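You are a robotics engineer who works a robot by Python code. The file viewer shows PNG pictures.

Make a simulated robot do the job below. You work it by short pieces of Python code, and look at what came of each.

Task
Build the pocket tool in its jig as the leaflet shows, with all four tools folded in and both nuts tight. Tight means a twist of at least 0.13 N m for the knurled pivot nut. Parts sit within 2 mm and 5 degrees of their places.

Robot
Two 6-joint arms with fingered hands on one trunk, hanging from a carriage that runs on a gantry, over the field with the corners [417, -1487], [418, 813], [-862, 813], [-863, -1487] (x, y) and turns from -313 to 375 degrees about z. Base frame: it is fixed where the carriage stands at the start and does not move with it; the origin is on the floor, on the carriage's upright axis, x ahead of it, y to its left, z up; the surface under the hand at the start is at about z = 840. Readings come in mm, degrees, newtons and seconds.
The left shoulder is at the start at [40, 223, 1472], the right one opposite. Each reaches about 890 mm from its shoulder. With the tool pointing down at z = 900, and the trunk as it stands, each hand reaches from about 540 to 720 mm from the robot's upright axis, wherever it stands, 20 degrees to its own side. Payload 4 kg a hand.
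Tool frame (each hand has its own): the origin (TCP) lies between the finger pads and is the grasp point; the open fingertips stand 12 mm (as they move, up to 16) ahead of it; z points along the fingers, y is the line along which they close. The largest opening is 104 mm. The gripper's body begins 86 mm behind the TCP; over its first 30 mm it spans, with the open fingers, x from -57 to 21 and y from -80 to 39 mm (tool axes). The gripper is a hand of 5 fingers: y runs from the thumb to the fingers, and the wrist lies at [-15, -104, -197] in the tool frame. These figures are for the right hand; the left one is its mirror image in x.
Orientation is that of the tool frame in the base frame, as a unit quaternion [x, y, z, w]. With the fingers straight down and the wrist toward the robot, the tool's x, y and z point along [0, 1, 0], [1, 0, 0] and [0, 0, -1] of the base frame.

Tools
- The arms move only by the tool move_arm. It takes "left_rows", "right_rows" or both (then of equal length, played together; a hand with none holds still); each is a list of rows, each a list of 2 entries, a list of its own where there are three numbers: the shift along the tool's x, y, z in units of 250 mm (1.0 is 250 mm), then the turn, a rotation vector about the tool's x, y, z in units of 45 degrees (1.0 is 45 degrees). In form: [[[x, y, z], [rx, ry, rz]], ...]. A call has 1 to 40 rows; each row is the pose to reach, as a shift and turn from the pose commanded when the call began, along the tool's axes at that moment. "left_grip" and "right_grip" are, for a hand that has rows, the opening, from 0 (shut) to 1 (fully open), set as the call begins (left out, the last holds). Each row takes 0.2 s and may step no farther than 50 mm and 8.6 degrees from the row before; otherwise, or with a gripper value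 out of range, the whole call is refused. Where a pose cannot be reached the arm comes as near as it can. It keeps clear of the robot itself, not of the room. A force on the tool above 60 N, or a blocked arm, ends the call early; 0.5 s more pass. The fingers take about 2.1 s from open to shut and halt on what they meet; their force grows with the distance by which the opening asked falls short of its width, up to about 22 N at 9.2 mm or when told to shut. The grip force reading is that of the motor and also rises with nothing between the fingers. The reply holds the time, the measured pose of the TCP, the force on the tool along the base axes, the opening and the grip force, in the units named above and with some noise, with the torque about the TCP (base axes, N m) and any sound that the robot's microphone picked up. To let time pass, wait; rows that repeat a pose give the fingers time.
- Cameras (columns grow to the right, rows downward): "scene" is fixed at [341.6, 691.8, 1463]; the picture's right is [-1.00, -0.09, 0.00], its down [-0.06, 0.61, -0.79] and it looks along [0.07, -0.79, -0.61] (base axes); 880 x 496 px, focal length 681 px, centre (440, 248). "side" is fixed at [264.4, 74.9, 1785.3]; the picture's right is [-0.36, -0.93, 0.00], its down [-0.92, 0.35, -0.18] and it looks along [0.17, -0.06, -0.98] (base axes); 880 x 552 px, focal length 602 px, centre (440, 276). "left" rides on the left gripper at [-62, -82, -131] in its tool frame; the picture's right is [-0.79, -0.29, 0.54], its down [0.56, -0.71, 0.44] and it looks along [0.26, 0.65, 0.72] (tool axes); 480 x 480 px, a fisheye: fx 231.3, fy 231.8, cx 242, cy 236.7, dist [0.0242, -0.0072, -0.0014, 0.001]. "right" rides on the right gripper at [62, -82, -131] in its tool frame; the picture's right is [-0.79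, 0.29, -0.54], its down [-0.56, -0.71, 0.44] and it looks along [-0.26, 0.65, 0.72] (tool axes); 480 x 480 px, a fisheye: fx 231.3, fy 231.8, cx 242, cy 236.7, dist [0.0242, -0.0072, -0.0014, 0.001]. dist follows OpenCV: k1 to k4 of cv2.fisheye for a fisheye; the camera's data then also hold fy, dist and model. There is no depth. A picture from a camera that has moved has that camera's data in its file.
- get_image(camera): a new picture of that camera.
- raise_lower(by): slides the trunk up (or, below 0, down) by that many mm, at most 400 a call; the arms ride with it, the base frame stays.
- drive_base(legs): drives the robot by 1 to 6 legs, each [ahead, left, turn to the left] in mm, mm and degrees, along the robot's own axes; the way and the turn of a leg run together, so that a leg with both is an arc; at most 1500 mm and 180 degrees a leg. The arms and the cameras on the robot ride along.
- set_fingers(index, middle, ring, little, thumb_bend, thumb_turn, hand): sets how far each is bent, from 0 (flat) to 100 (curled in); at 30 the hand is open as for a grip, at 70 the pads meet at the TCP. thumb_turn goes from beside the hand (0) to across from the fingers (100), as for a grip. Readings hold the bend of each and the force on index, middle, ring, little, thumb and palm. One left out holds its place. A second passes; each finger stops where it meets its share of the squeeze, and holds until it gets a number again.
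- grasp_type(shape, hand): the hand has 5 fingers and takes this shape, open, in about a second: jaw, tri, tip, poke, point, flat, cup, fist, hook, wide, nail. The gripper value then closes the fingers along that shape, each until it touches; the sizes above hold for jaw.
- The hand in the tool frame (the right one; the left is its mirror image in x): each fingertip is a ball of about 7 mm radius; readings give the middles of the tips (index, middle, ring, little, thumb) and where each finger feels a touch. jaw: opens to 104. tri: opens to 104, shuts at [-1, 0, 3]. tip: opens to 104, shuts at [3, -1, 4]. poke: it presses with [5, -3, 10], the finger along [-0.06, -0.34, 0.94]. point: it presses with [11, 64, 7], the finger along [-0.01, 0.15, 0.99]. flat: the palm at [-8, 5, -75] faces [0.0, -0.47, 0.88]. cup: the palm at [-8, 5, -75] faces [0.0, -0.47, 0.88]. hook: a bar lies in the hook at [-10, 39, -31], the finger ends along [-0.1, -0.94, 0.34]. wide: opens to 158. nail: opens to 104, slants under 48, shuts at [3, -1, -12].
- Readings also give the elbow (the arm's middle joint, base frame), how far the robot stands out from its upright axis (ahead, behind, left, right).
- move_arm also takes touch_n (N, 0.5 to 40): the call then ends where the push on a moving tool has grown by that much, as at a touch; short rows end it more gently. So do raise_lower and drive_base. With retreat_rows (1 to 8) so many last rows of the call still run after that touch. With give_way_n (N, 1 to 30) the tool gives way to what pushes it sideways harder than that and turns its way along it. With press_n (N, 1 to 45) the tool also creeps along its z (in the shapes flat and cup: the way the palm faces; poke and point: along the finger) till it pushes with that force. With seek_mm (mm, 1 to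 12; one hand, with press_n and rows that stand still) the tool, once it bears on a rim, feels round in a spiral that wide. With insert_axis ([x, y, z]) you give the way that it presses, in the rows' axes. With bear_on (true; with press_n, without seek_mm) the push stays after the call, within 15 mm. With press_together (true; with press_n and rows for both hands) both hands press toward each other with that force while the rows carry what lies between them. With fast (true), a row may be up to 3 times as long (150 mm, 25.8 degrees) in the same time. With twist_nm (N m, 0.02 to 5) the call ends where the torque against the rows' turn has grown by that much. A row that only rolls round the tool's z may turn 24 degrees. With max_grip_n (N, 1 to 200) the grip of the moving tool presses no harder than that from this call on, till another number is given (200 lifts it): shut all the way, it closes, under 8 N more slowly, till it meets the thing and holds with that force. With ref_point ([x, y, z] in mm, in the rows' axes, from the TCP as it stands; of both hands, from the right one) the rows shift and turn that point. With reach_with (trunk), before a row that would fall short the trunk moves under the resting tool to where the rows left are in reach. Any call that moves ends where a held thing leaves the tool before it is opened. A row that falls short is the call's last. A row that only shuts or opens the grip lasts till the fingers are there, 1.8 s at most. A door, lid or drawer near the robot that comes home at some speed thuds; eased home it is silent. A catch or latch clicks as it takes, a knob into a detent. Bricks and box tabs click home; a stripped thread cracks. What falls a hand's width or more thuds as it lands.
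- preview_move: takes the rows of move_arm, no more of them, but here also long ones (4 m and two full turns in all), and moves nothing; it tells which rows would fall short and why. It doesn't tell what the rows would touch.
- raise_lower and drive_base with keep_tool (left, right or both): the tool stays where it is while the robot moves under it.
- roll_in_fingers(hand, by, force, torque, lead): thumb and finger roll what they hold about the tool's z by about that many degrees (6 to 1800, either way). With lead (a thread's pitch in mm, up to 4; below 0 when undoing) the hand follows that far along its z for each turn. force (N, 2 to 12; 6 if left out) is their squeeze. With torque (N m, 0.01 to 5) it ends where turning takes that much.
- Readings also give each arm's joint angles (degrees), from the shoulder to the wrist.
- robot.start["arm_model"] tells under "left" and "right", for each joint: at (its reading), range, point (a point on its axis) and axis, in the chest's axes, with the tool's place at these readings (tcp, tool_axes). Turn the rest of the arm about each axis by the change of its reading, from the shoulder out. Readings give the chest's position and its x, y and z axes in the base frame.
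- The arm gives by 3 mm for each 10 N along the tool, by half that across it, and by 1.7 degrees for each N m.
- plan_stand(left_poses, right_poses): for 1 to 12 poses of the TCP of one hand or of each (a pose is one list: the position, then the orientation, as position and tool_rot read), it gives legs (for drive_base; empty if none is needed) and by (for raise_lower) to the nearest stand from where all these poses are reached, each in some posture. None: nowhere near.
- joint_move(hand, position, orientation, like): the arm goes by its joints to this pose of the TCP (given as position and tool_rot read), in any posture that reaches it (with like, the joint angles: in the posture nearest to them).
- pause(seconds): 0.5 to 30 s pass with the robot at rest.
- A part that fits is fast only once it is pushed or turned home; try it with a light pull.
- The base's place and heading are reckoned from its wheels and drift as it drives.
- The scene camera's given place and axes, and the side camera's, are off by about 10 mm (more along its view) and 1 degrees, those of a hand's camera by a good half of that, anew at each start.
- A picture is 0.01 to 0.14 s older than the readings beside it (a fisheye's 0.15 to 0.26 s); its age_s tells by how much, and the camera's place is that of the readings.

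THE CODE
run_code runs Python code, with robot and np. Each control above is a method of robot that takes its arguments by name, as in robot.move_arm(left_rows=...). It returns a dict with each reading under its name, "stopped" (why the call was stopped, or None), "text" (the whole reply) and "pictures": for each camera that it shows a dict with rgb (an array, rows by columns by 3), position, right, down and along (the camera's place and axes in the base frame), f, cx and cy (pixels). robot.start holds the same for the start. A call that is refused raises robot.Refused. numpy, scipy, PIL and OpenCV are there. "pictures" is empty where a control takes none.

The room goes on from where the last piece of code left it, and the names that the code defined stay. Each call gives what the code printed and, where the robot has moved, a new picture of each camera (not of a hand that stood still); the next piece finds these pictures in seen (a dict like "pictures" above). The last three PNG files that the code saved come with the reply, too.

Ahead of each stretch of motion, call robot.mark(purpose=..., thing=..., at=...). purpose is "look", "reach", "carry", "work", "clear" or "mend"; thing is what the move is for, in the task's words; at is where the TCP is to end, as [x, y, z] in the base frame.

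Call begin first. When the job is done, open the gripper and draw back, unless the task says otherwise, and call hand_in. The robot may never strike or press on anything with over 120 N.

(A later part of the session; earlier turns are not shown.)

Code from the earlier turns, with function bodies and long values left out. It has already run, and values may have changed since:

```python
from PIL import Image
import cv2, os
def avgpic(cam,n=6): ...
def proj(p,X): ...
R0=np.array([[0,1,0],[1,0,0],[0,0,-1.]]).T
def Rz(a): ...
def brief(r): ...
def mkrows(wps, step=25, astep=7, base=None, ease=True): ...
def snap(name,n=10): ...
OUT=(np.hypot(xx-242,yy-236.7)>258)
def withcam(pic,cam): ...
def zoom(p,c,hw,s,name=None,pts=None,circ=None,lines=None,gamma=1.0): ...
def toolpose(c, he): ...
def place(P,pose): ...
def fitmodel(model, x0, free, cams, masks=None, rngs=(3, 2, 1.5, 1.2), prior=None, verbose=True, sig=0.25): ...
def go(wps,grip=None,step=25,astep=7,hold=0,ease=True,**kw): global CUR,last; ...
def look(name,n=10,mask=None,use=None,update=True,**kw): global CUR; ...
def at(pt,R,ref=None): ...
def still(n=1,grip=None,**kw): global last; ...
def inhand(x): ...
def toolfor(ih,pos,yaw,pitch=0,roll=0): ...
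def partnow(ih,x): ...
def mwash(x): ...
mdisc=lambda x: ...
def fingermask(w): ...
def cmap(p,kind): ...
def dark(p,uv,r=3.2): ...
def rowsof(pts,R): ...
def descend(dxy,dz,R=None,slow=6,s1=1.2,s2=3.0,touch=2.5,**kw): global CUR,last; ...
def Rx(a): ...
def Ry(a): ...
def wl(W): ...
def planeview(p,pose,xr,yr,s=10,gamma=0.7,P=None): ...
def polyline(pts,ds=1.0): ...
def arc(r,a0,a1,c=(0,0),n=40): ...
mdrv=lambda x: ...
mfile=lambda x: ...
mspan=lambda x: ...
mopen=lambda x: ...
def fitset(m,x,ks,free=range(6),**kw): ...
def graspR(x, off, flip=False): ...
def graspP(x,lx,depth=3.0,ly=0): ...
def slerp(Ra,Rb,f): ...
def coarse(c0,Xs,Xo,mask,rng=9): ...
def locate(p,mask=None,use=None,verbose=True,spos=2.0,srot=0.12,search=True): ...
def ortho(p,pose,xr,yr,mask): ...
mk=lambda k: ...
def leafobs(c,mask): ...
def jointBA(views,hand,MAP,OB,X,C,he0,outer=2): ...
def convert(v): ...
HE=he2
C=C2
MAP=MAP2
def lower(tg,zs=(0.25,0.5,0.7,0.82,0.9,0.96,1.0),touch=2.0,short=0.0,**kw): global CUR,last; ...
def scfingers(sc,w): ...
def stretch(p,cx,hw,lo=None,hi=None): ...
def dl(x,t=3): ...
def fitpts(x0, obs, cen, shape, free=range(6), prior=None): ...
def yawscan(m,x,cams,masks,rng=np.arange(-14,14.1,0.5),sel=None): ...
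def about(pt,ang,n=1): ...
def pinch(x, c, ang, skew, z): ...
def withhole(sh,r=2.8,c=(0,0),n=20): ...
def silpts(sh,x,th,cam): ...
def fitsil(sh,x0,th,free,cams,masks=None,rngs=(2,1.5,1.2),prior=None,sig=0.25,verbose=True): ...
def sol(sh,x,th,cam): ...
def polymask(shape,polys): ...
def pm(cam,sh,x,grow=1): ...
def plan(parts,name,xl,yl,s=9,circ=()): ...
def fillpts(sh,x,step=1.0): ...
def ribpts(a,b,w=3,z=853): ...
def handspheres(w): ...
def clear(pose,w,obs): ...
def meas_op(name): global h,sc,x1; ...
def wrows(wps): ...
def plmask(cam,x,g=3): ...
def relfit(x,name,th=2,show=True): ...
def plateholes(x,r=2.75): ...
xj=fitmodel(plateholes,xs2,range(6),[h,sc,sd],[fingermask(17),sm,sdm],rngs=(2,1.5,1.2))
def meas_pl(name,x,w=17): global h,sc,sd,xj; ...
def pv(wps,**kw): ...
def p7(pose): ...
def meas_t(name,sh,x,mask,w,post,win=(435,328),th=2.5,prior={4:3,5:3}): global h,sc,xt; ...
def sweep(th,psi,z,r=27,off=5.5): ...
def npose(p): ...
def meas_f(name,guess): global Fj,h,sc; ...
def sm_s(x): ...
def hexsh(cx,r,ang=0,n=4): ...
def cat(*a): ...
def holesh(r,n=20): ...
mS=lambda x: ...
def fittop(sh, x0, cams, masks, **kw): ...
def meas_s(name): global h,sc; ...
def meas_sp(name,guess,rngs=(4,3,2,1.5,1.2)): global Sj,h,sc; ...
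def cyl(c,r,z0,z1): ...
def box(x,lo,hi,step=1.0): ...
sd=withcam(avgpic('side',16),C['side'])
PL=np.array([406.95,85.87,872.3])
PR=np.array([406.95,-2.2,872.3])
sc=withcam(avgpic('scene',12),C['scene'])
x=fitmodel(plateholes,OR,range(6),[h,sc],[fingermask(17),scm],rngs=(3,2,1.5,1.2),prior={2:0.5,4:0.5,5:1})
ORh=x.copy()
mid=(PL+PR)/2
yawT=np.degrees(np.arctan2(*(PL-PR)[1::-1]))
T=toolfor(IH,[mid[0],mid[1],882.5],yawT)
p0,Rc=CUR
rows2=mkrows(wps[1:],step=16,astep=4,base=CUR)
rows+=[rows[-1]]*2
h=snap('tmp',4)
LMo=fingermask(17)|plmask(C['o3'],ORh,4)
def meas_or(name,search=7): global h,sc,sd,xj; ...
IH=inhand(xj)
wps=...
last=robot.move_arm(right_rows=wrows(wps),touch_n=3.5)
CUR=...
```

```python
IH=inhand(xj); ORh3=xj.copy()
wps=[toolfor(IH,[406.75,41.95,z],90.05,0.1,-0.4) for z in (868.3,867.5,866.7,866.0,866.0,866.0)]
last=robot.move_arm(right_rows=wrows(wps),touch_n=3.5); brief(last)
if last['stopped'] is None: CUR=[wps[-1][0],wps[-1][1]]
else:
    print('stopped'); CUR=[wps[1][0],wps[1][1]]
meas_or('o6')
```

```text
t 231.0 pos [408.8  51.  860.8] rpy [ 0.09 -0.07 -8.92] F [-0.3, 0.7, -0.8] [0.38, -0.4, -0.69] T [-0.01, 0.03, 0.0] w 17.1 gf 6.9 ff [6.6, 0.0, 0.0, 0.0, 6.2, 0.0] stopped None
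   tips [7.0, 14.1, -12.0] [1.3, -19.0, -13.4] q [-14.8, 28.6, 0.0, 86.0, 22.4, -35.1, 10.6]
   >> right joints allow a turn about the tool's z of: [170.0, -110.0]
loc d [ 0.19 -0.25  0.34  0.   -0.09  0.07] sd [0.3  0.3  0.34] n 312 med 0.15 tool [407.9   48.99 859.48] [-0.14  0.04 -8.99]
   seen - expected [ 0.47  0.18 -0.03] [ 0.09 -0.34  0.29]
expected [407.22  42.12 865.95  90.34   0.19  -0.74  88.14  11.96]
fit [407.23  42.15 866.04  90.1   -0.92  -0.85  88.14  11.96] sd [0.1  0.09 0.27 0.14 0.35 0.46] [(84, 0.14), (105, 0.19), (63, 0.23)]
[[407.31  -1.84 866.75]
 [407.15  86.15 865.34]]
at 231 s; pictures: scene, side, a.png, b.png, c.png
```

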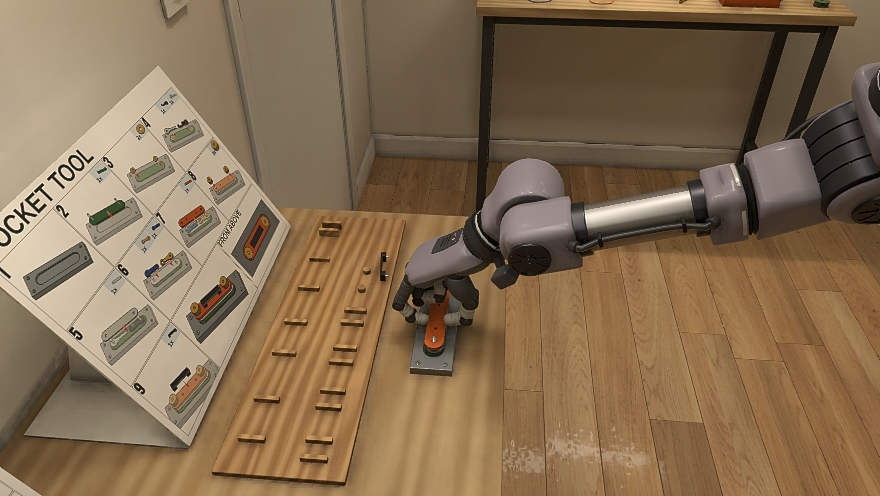

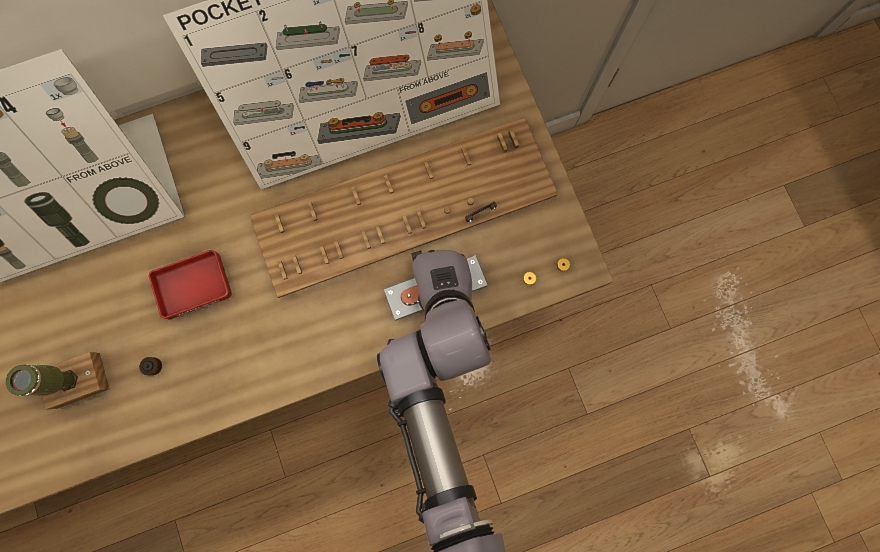

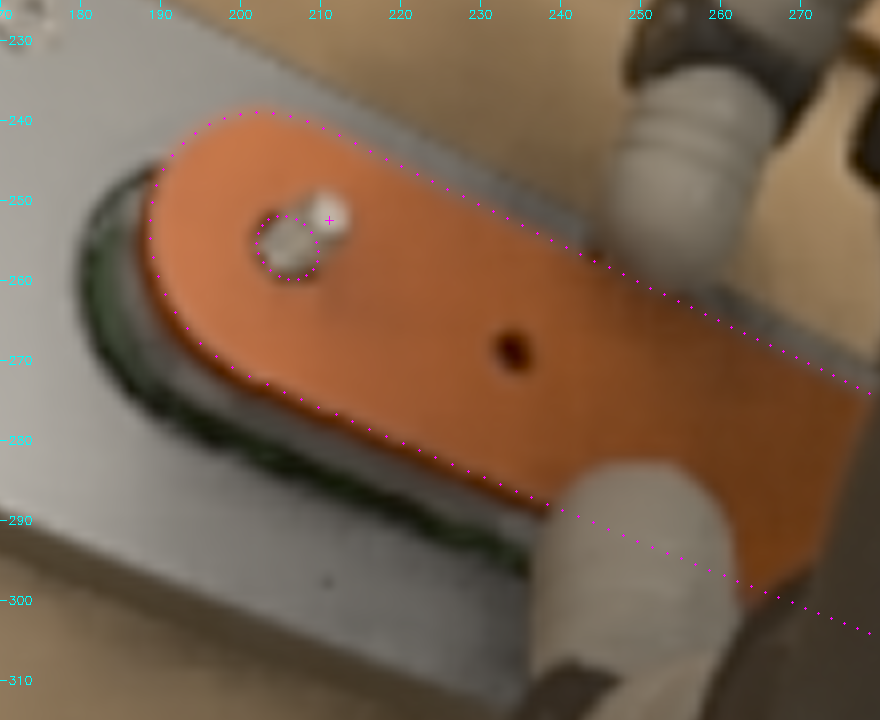

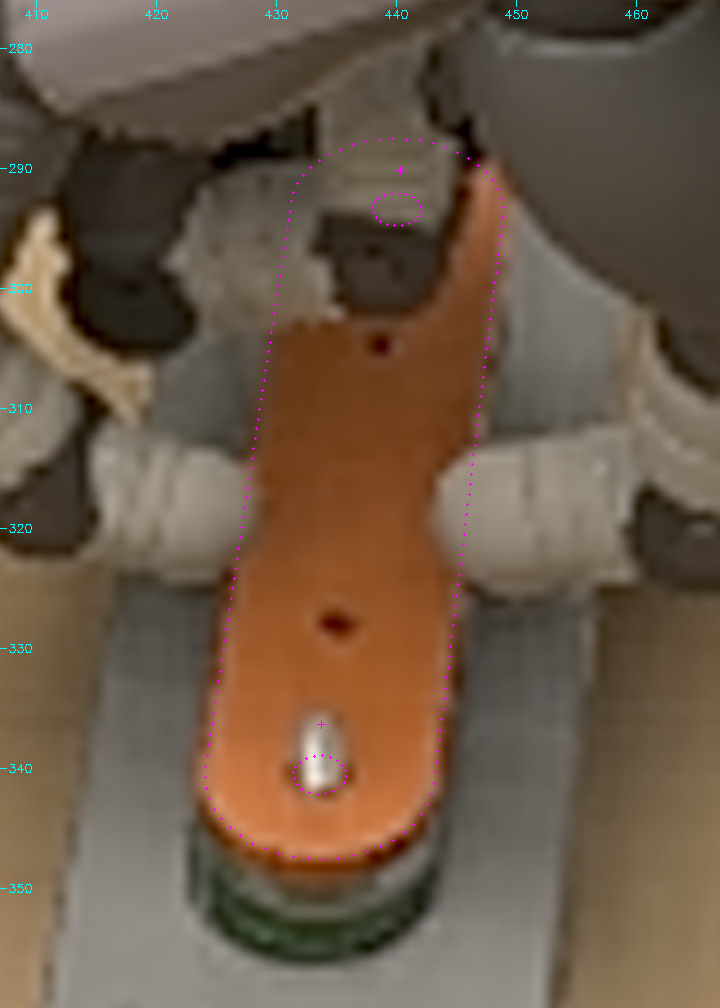

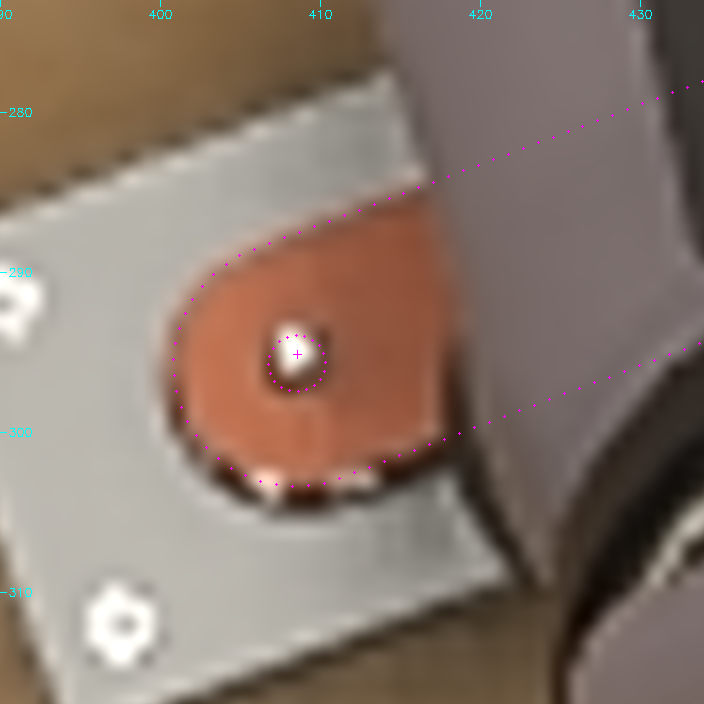

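```python
robot.mark(purpose='clear',thing='orange scale',at=(CUR[0]+[0,0,35]).tolist())
still(2,grip=29/104)
p0,Rc=CUR
N1=np.array([369.3,-102.2,851.4]); N2=np.array([371.0,-160.8,851.4])
Rn=Rz(-10)@R0
TIPC=np.array([3.8,-1.0,6.0])
hov=at(N1+[0,0,38],Rn,ref=TIPC)
wps=[(p0+[0,0,14],Rc),(p0+[-3,-12,34],Rc),(hov[0]+[6,30,4],Rn),hov]
pv(wps+[at(N1+[0,0,-4],Rn,ref=TIPC)])
robot.mark(purpose='reach',thing='knurled nut',at=at(N1+[0,0,-3.5],Rn,ref=TIPC)[0].tolist())
go(wps,step=20)
last=robot.grasp_type(shape='tip',hand='right'); brief(last); print(last['right_fingertips'])
h=snap('tmp',4); Image.fromarray(h['rgb']).resize((960,960),Image.BICUBIC).save('a.png')
```

```text
t 232.4 pos [408.9  49.6 858.8] rpy [ 0.09 -0.07 -8.92] F [-0.5, 0.4, 0.6] [-0.01, -0.21, -0.24] T [0.01, -0.01, 0.0] w 28.5 gf 0.1 ff [0.0, 0.0, 0.0, 0.1, 0.0, 0.0] stopped None
   tips [8.0, 20.3, -11.9] [1.5, -22.2, -12.5] q [-14.7, 28.5, 0.0, 85.8, 22.4, -35.0, 10.6]
   >> right joints allow a turn about the tool's z of: [170.0, -110.0]
   touch None
t 235.1 pos [ 368.  -105.1  896.6] rpy [ 0.    0.   -9.98] F [0.0, 1.2, 0.1]  T [0.0, -0.01, -0.02] w 28.6 gf 0.0 ff [0.0, 0.0, 0.1, 0.1, 0.0, 0.0] stopped None
   tips [8.0, 20.3, -11.9] [1.5, -22.2, -12.5] q [-18.7, 50.2, 0.0, 76.0, 58.6, -25.8, -5.3]
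   >> right joints allow a turn about the tool's z of: [0.0, 0.0]
t 236.0 pos [ 368.3 -104.9  896.4] rpy [ 0.    0.   -9.98] F [0.3, 0.0, 1.6]  T [0.02, 0.02, 0.0] w 94.1 gf 0.1 ff [0.1, 0.0, 0.1, 0.0, 0.0, 0.1] stopped None
   tips [11.1, 56.4, 2.6] [-0.6, -58.0, 2.0] q [-18.7, 50.1, 0.0, 76.0, 58.4, -25.8, -5.3]
[[11.1, 56.4, 2.6], [-9.0, -3.9, -47.1], [-26.3, -7.0, -54.8], [-42.2, -10.1, -62.5], [-0.6, -58.0, 2.0]]
at 236 s; pictures: scene, right, side, a.png
```

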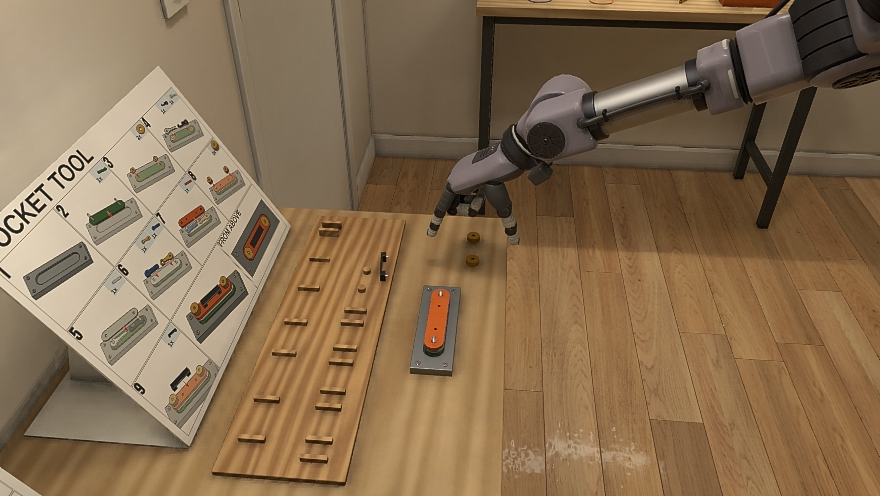

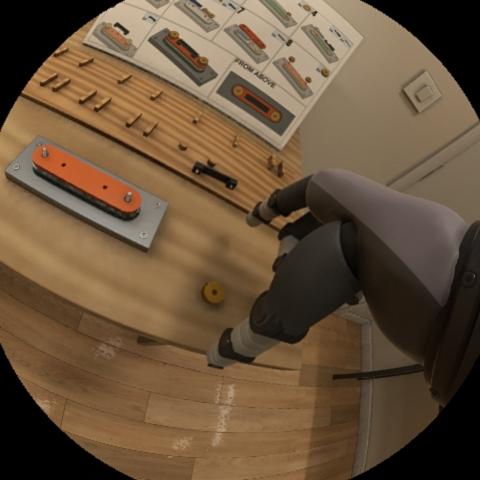

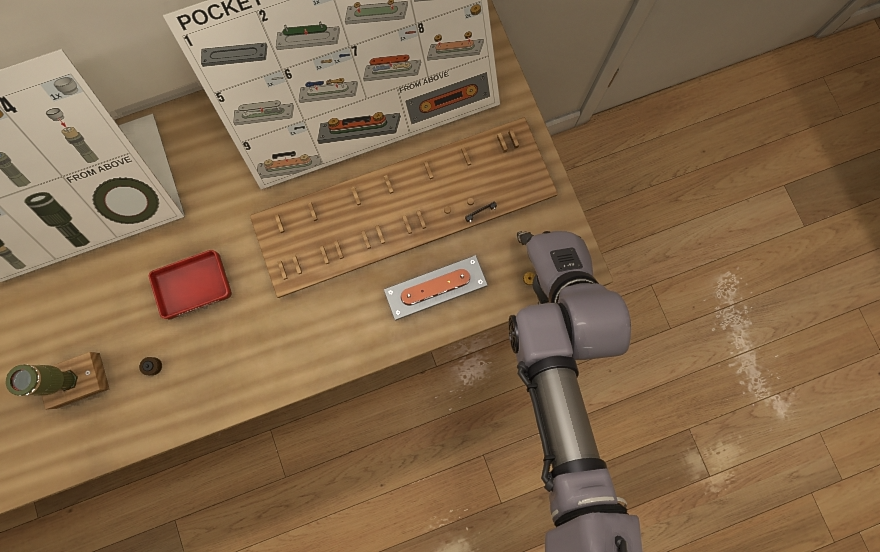

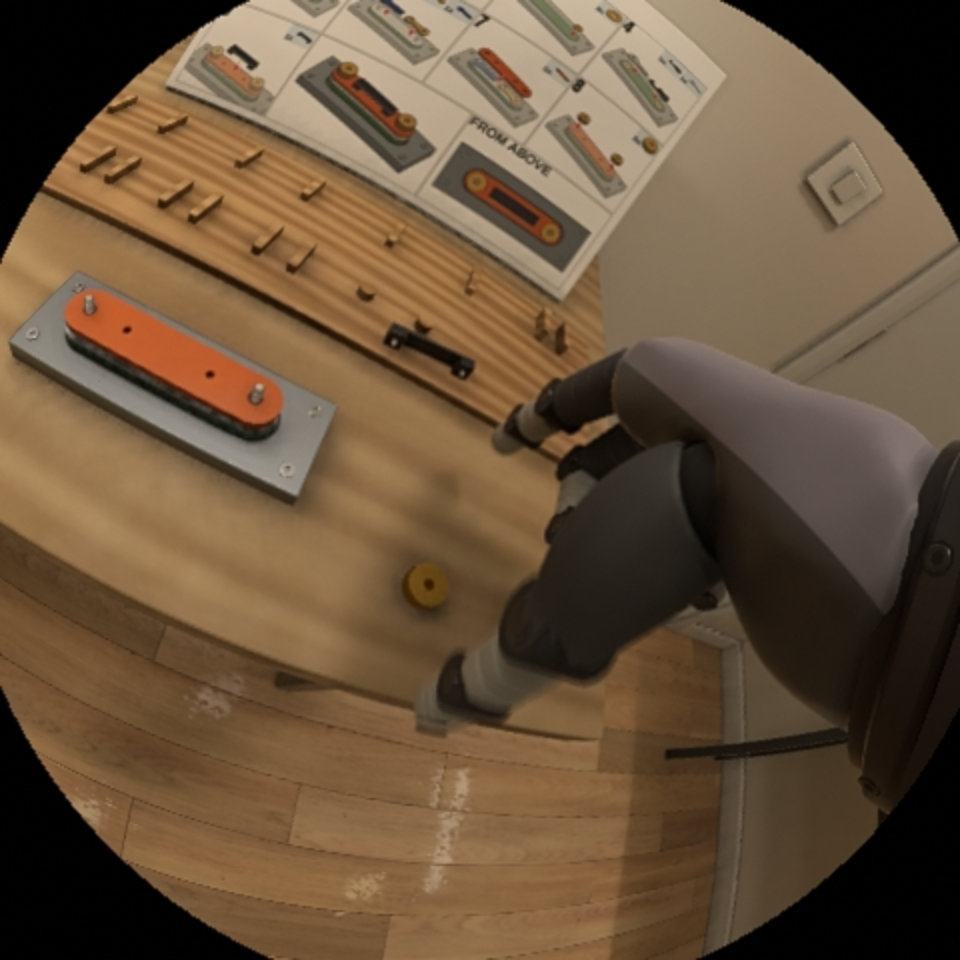

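```python
def tipmask(r=None,grow=0):
    r=r or last
    m=np.zeros((480,480),np.uint8)
    cv2.fillPoly(m,[np.array([(305,165),(345,165),(400,178),(480,212),(480,480),(440,410),(400,385),(375,345),(358,318),(335,330),(310,350),(270,350),(245,325),(250,295),(266,285),(269,262),(275,235),(270,200),(275,177)])],1)
    cam=C['o3']; tp,tR=toolpose(cam,HE)
    ti,tt=np.array(r['right_fingertips'][0]),np.array(r['right_fingertips'][4])
    U=lambda t:tuple(np.round(proj(cam,tp+tR@np.array(t))).astype(int).tolist())
    cv2.line(m,U(ti),(285,195),1,26+grow); cv2.line(m,U(ti),U(ti+[3,14,-20]),1,24+grow); cv2.line(m,U(ti+[3,14,-20]),(285,195),1,28+grow)
    cv2.line(m,U(tt),(265,315),1,34+grow); cv2.line(m,U(tt),U(tt+[0,-12,-18]),1,32+grow); cv2.line(m,U(tt+[0,-12,-18]),(265,320),1,40+grow)
    return (m>0)|OUT
h=look('n1',24,tipmask()); sc=withcam(avgpic('scene',24),C['scene']); sd=withcam(avgpic('side',24),C['side'])
def mor(x):
    a=plateholes(x); a=withhole(a,1.7,(-22,0)); return withhole(a,1.7,(22,0))
x=np.array([407.1,42,864.8,90,0,0,88.14,11.96])
Oj=fitmodel(mor,x,range(6),[h,sc,sd],[tipmask(),None,None],rngs=(2,1.5,1.2))
print(place(np.array([[-44,0],[-22,0],[22,0],[44,0]]),Oj))
nx=fitmodel(mdisc,np.r_[N1,0,0,0,10],[0,1,2,6],[h,sc],[tipmask(),None],rngs=(2,1.5,1.2))
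zoom(h,(88,185),(75,55),7,'a.png',gamma=0.7,lines=[place(mor(Oj)[0],Oj)],pts=[PL,PR])
a=zoom(h,(214,293),(22,22),12,None,gamma=0.7,lines=[place(mdisc(nx)[0],nx)]); b=zoom(sc,(473,255),(22,22),12,None,gamma=0.7,lines=[place(mdisc(nx)[0],nx)])
Image.fromarray(np.hstack([a,b])).save('b.png')
zoom(h,(214,172),(34,26),14,'c.png',gamma=0.5)
```

```text
loc d [ 1.06  0.94 -0.02 -0.08  0.02  0.1 ] sd [0.31 0.31 0.38] n 503 med 0.17 tool [ 368.88 -106.79  896.77] [ -0.09  -0.05 -10.  ]
   seen - expected [-0.74 -0.68  1.37] [-0.1  -0.04 -0.  ]
fit [407.27  41.97 864.87  89.62   0.05  -1.17  88.14  11.96] sd [0.04 0.05 0.07 0.07 0.11 0.27] [(241, 0.09), (240, 0.22), (242, 0.2)]
[[406.98  -2.03 864.83]
 [407.13  19.97 864.85]
 [407.42  63.97 864.89]
 [407.57  85.97 864.91]]
fit [ 369.02 -102.9   850.79    0.      0.      0.      9.64] sd [0.11 0.16 0.23 0.06] [(48, 0.14), (48, 0.1)]
at 236 s; pictures: a.png, b.png, c.png
```

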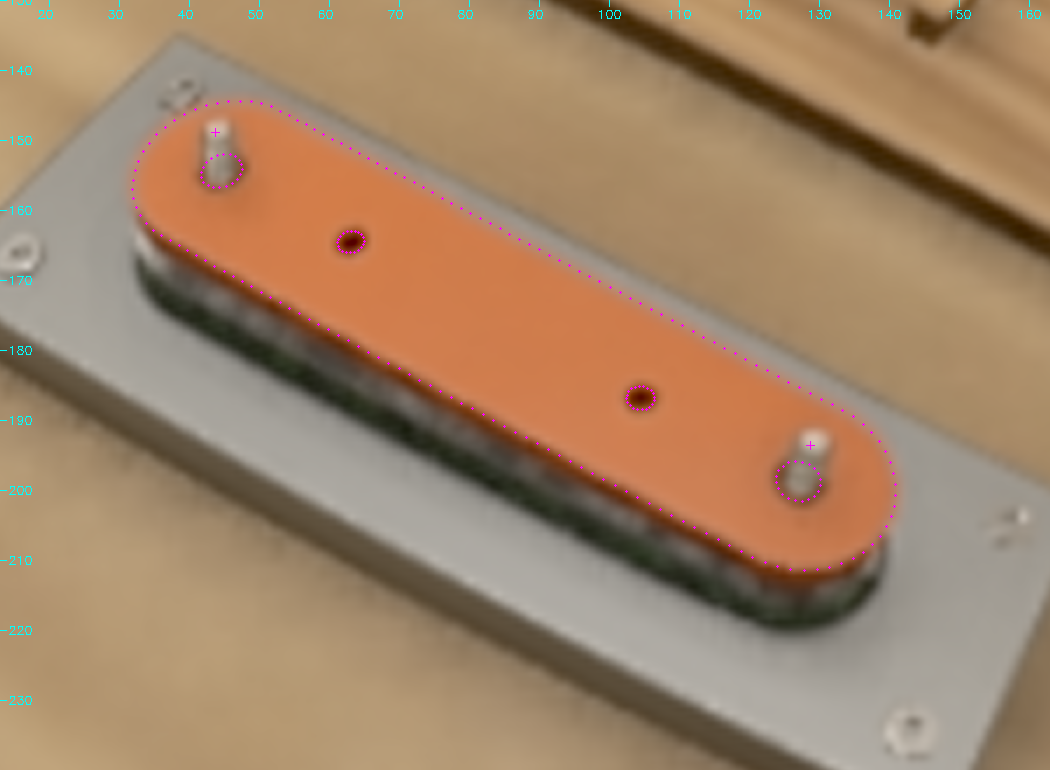

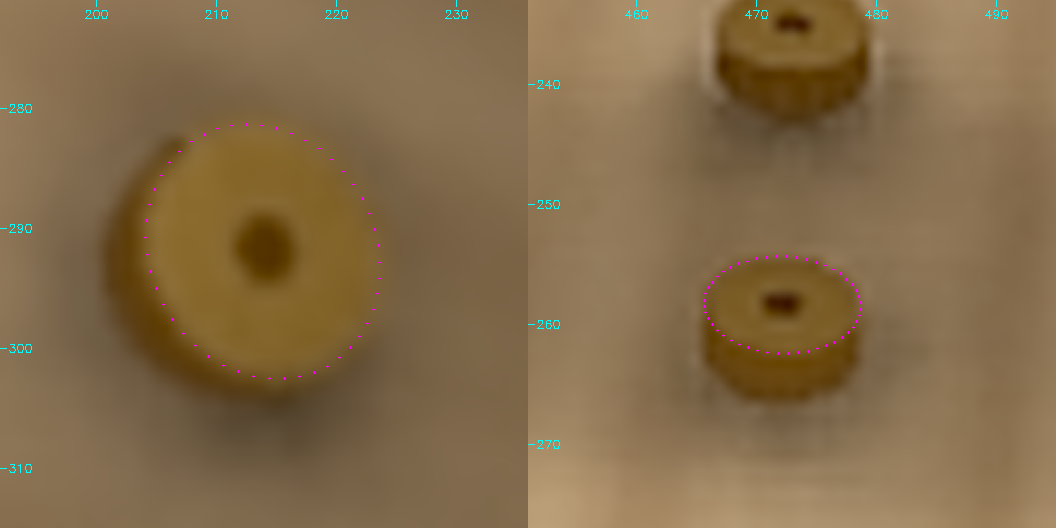

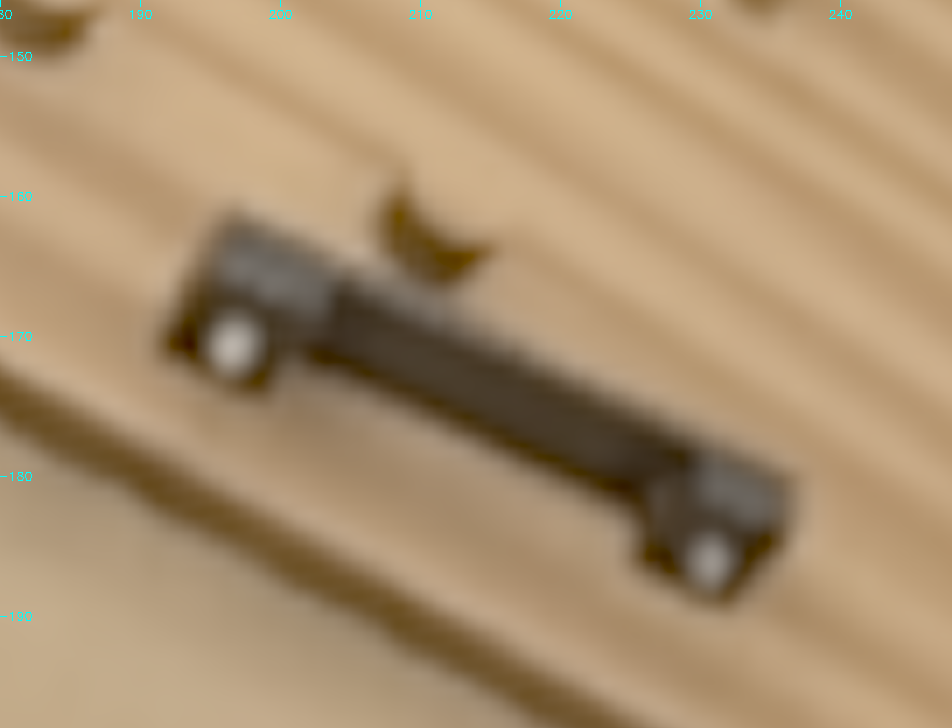

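```python
MAP['orange']=(mor,Oj.copy())
zs=[zoom(sc,(433,338),(9,9),24,None,pts=[PL]),zoom(sc,(440,293),(9,9),24,None,pts=[PR]),zoom(sd,tuple(proj(sd,PL)),(9,9),24,None,pts=[PL]),zoom(sd,tuple(proj(sd,PR)),(9,9),24,None,pts=[PR])]
Image.fromarray(np.vstack([np.hstack(zs[:2]),np.hstack(zs[2:])])).save('c.png')
N1=nx[:3].copy()
P=at([N1[0],N1[1],859],Rn,ref=TIPC)
go([P],grip=34/104,step=5.5,hold=2,touch_n=3)
print(last['right_fingertips'])
h=look('n2',12,tipmask()); sc=withcam(avgpic('scene',16),C['scene'])
def tipsw():
    return [CUR[0]+CUR[1]@np.array(last['right_fingertips'][k]) for k in (0,4)]
ti,tt=tipsw(); print(ti,tt)
zoom(h,(235,275),(50,55),8,'a.png',gamma=0.7,lines=[place(mdisc(nx)[0],nx)],circ=[(ti,7),(tt,7.8)])
zoom(sc,(473,248),(36,26),14,'b.png',gamma=0.7,lines=[place(mdisc(nx)[0],nx)],circ=[(ti,7),(tt,7.8)])
```

```text
t 238.6 pos [ 368.  -105.1  864.1] rpy [ 0.    0.   -9.98] F [0.6, 0.8, 0.5] [-0.19, 0.17, 0.03] T [0.02, 0.0, 0.0] w 32.4 gf 0.1 ff [0.1, 0.0, 0.0, 0.0, 0.1, 0.0] stopped None
   tips [8.4, 22.8, 3.6] [0.6, -24.8, 2.9] q [-12.8, 45.5, 0.0, 68.1, 62.5, -26.2, -16.3]
   >> right joints allow a turn about the tool's z of: [0.0, 0.0]
[[8.4, 22.8, 3.6], [-9.0, -3.9, -47.1], [-26.3, -7.0, -54.8], [-42.3, -10.3, -61.8], [0.6, -24.8, 2.9]]
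loc d [-0.08  0.95 -0.47 -0.17 -0.08 -0.03] sd [0.23 0.21 0.29] n 721 med 0.20 tool [ 368.05 -106.46  864.05] [ -0.18  -0.1  -10.05]
   seen - expected [-1.3   0.35 -0.95] [-0.2  -0.07 -0.05]
[ 391.97 -102.18  860.47] [ 343.74 -101.55  861.1 ]
at 239 s; pictures: scene, right, side, c.png, a.png, b.png
```

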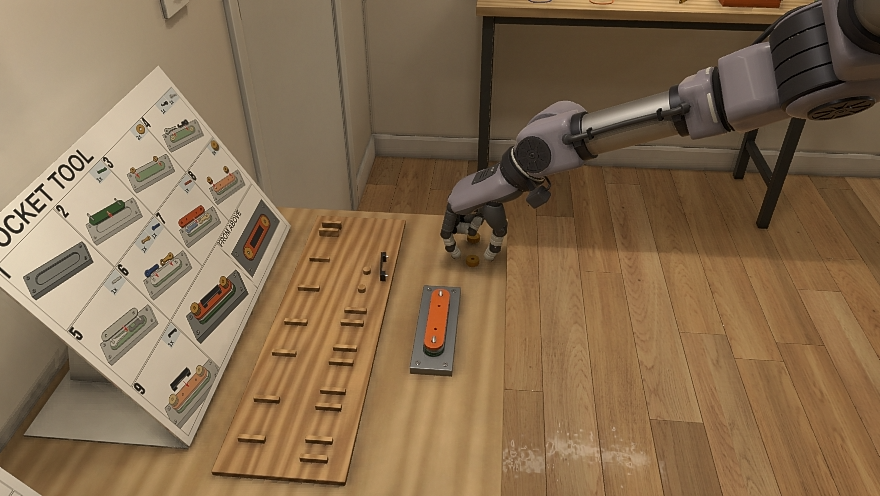

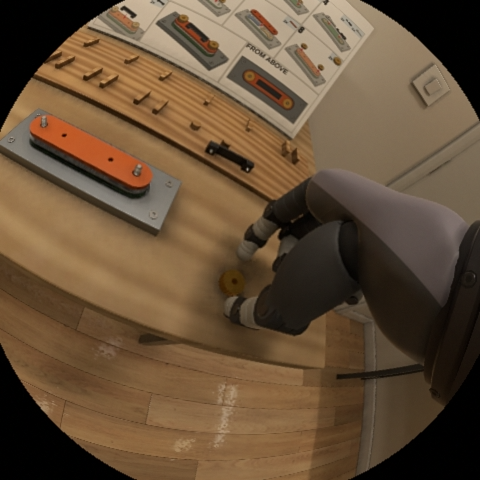

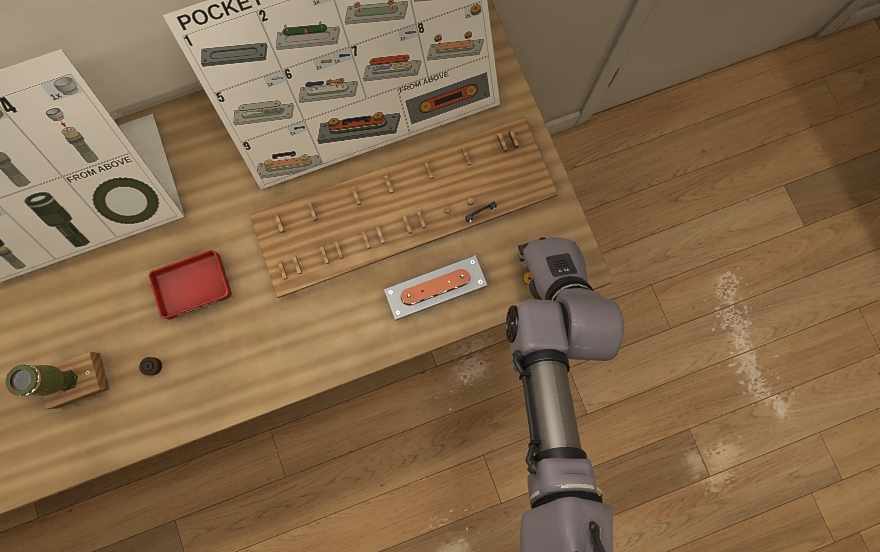

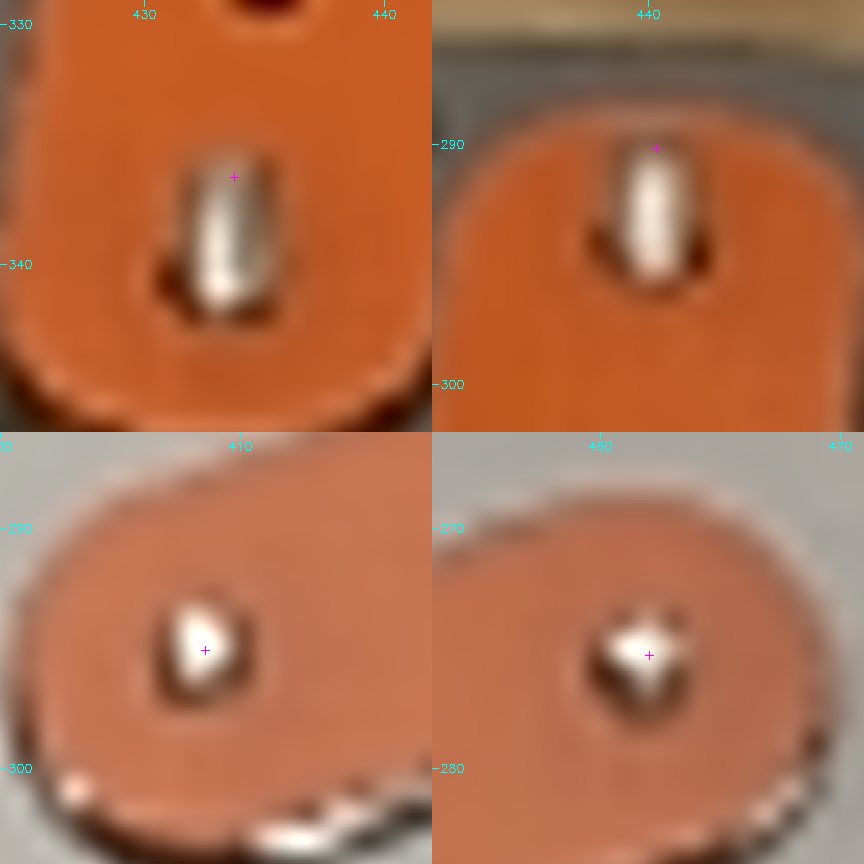

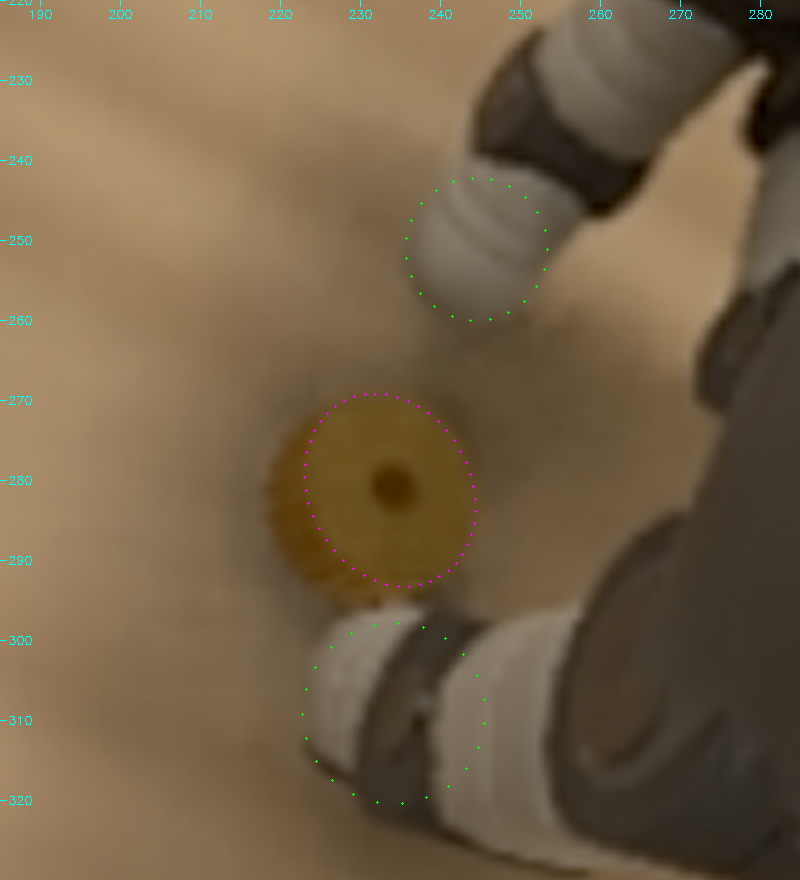

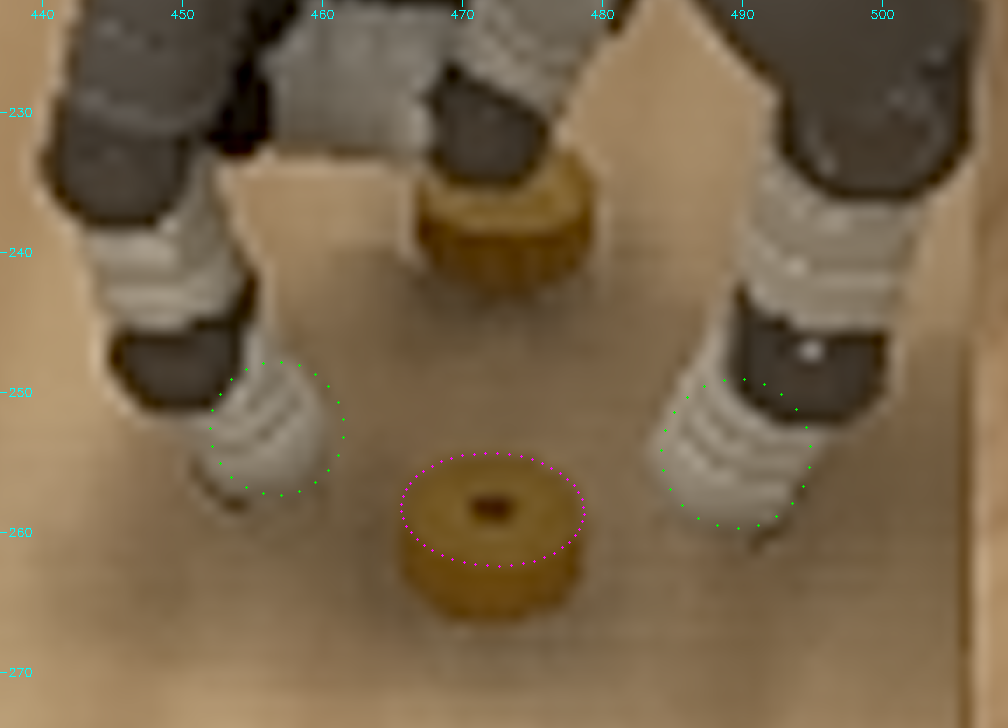

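```python
TIPC=np.array([4.0,0.2,3.5])
pts=[at([N1[0],N1[1],z],Rn,ref=TIPC)[0] for z in (857,853.5,851,849.4,848.4,848.4,848.4)]
last=robot.move_arm(right_rows=rowsof(pts,Rn),touch_n=2.0); brief(last); CUR=[pts[-1],Rn]
h=look('n3',12,tipmask()); sc=withcam(avgpic('scene',16),C['scene'])
def tipsw():
    return [CUR[0]+CUR[1]@(np.array(last['right_fingertips'][k])+[0,1,0]) for k in (0,4)]
ti,tt=tipsw(); print(ti,tt,CUR[0]+CUR[1]@TIPC)
zoom(h,(235,275),(50,55),8,'a.png',gamma=0.7,lines=[place(mdisc(nx)[0],nx)],circ=[(ti,7),(tt,7.8)])
zoom(sc,(473,252),(36,26),14,'b.png',gamma=0.7,lines=[place(mdisc(nx)[0],nx)],circ=[(ti,7),(tt,7.8)])
```

```text
t 240.2 pos [ 368.5 -105.9  852.6] rpy [ 0.19  0.59 -9.98] F [-0.4, 0.1, 0.3]  T [-0.05, -0.04, -0.03] w 35.8 gf 0.1 ff [0.4, 0.1, 0.0, 0.1, 0.0, 0.0] stopped stopped in row 6 (right hand): the force on the tool changed by as much as was asked; the commanded pose now lies on the row's line, as far along as the tool got
   tips [8.4, 22.8, 3.6] [0.6, -24.8, 2.9] q [-10.1, 44.3, 0.0, 64.4, 65.0, -27.2, -20.9]
   >> right joints allow a turn about the tool's z of: [0.0, 0.0]
   >> stopped in row 6 (right hand): the force on the tool changed by as much as was asked; the commanded pose now lies on the row's line, as far along as the tool got
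loc d [ 0.11  0.7  -0.22 -0.02 -0.04  0.13] sd [0.23 0.2  0.29] n 708 med 0.23 tool [ 368.22 -107.15  853.31] [  0.14   0.63 -10.02]
   seen - expected [ 0.09 -0.34  1.41] [ 0.25  0.59 -0.02]
[ 393.08 -103.    849.47] [ 344.86 -102.4   850.67] [ 369.08 -103.23  849.81]
at 240 s; pictures: scene, right, side, a.png, b.png
```

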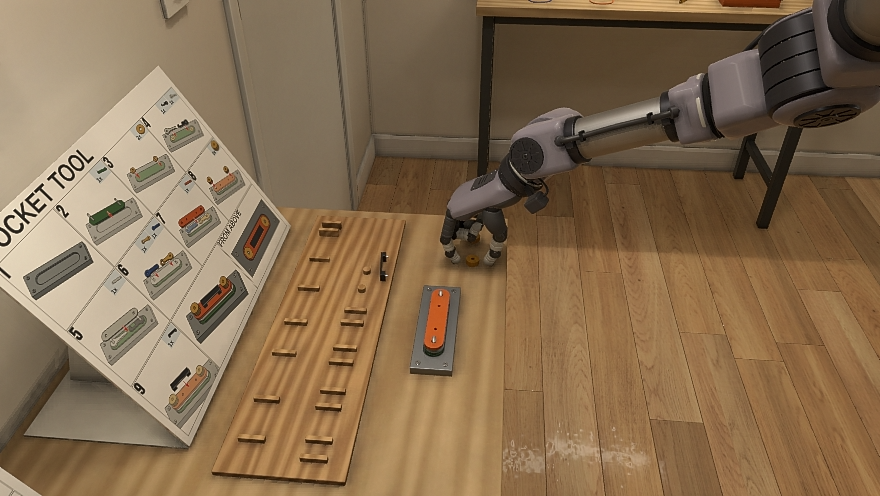

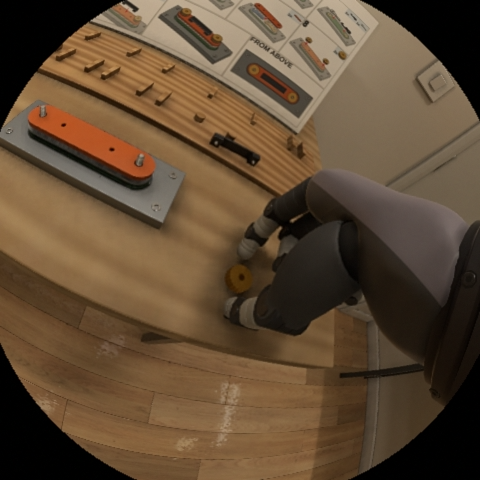

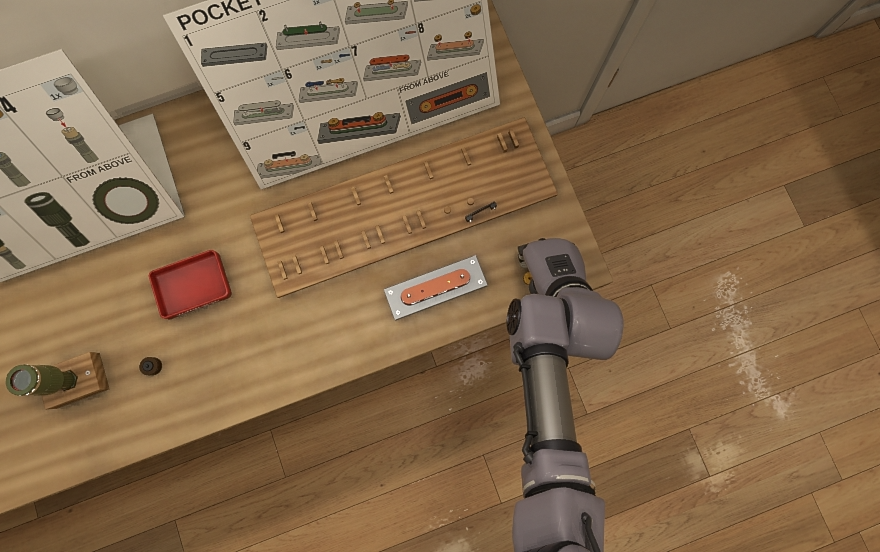

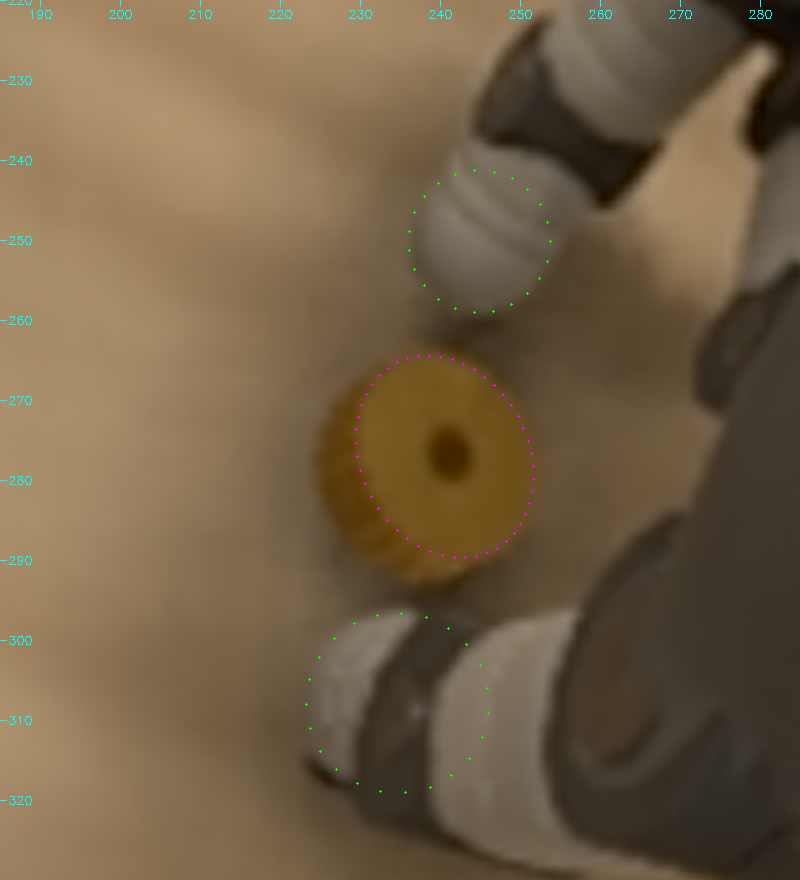

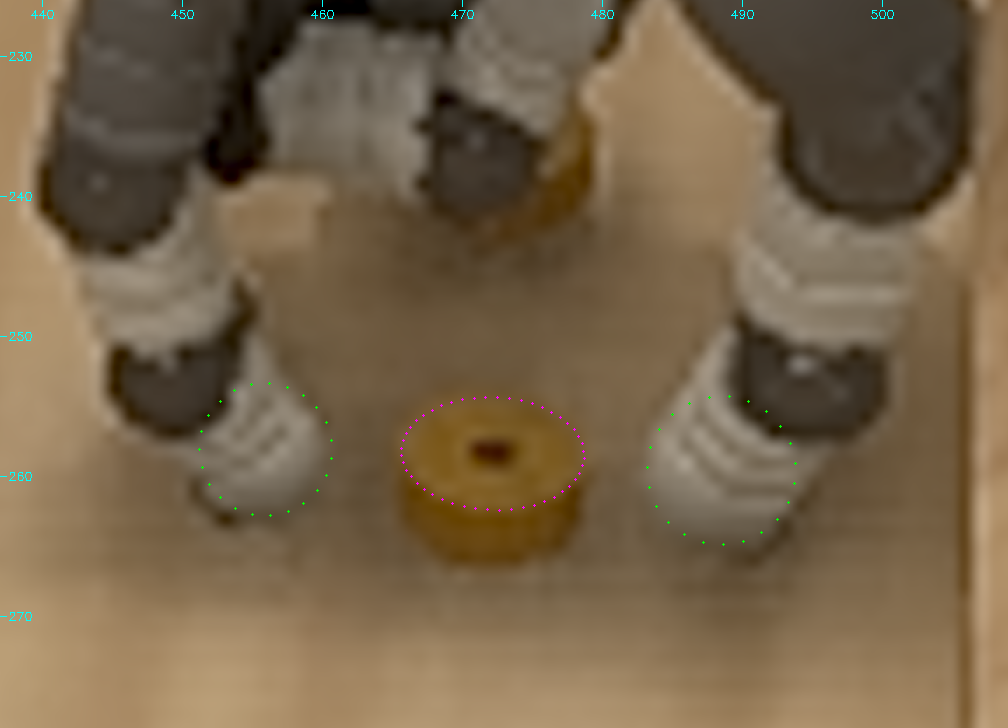

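```python
still(2,press_n=3)
still(5,grip=0.0,max_grip_n=6,press_n=3)
h=look('n4',12,tipmask()); sc=withcam(avgpic('scene',16),C['scene'])
ti,tt=tipsw(); print(ti,tt,CUR[0]+CUR[1]@TIPC)
zoom(h,(235,275),(50,55),8,'a.png',gamma=0.7,lines=[place(mdisc(nx)[0],nx)],circ=[(ti,7),(tt,7.8)])
zoom(sc,(473,252),(36,26),14,'b.png',gamma=0.7,lines=[place(mdisc(nx)[0],nx)],circ=[(ti,7),(tt,7.8)])
```

```text
t 241.1 pos [ 369.5 -105.4  852.2] rpy [ 0.46  0.36 -9.82] F [-0.9, 0.5, 4.7] [-0.34, 0.57, 3.6] T [0.01, -0.09, 0.04] w 33.9 gf 0.0 ff [4.7, 0.0, 0.0, 0.0, 0.0, 0.0] stopped None
   tips [7.5, 22.1, 3.5] [0.1, -24.2, 1.8] q [-9.9, 44.2, 0.0, 64.1, 65.7, -27.0, -21.7]
   >> right joints allow a turn about the tool's z of: [0.0, 0.0]
   touch [[10.5, 22.7, 12.2], None, None, None, None]
t 243.7 pos [ 369.3 -106.6  852.9] rpy [ 0.44  0.53 -9.98] F [0.4, 0.4, 3.5] [0.85, 0.14, 3.03] T [0.0, -0.05, -0.03] w 10.3 gf 5.8 ff [10.5, 0.0, 0.0, 0.1, 7.1, 0.0] stopped None
   tips [6.4, 11.0, 4.8] [-1.5, -16.1, 3.4] q [-10.1, 44.3, 0.0, 64.3, 65.4, -27.2, -21.2]
   >> right joints allow a turn about the tool's z of: [0.0, 0.0]
   touch [[7.5, 8.7, 7.7], None, None, None, [1.4, -10.9, 1.9]]
loc d [ 0.48  0.99 -0.23  0.01 -0.05  0.06] sd [0.23 0.2  0.29] n 705 med 0.22 tool [ 368.63 -107.69  853.53] [  0.19   0.56 -10.02]
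   seen - expected [ 0.4  -0.54  0.22] [ 0.04 -0.08 -0.  ]
[ 381.51 -103.45  848.63] [ 353.46 -106.52  850.27] [ 369.49 -103.77  850.04]
at 244 s; pictures: scene, right, side, a.png, b.png
```

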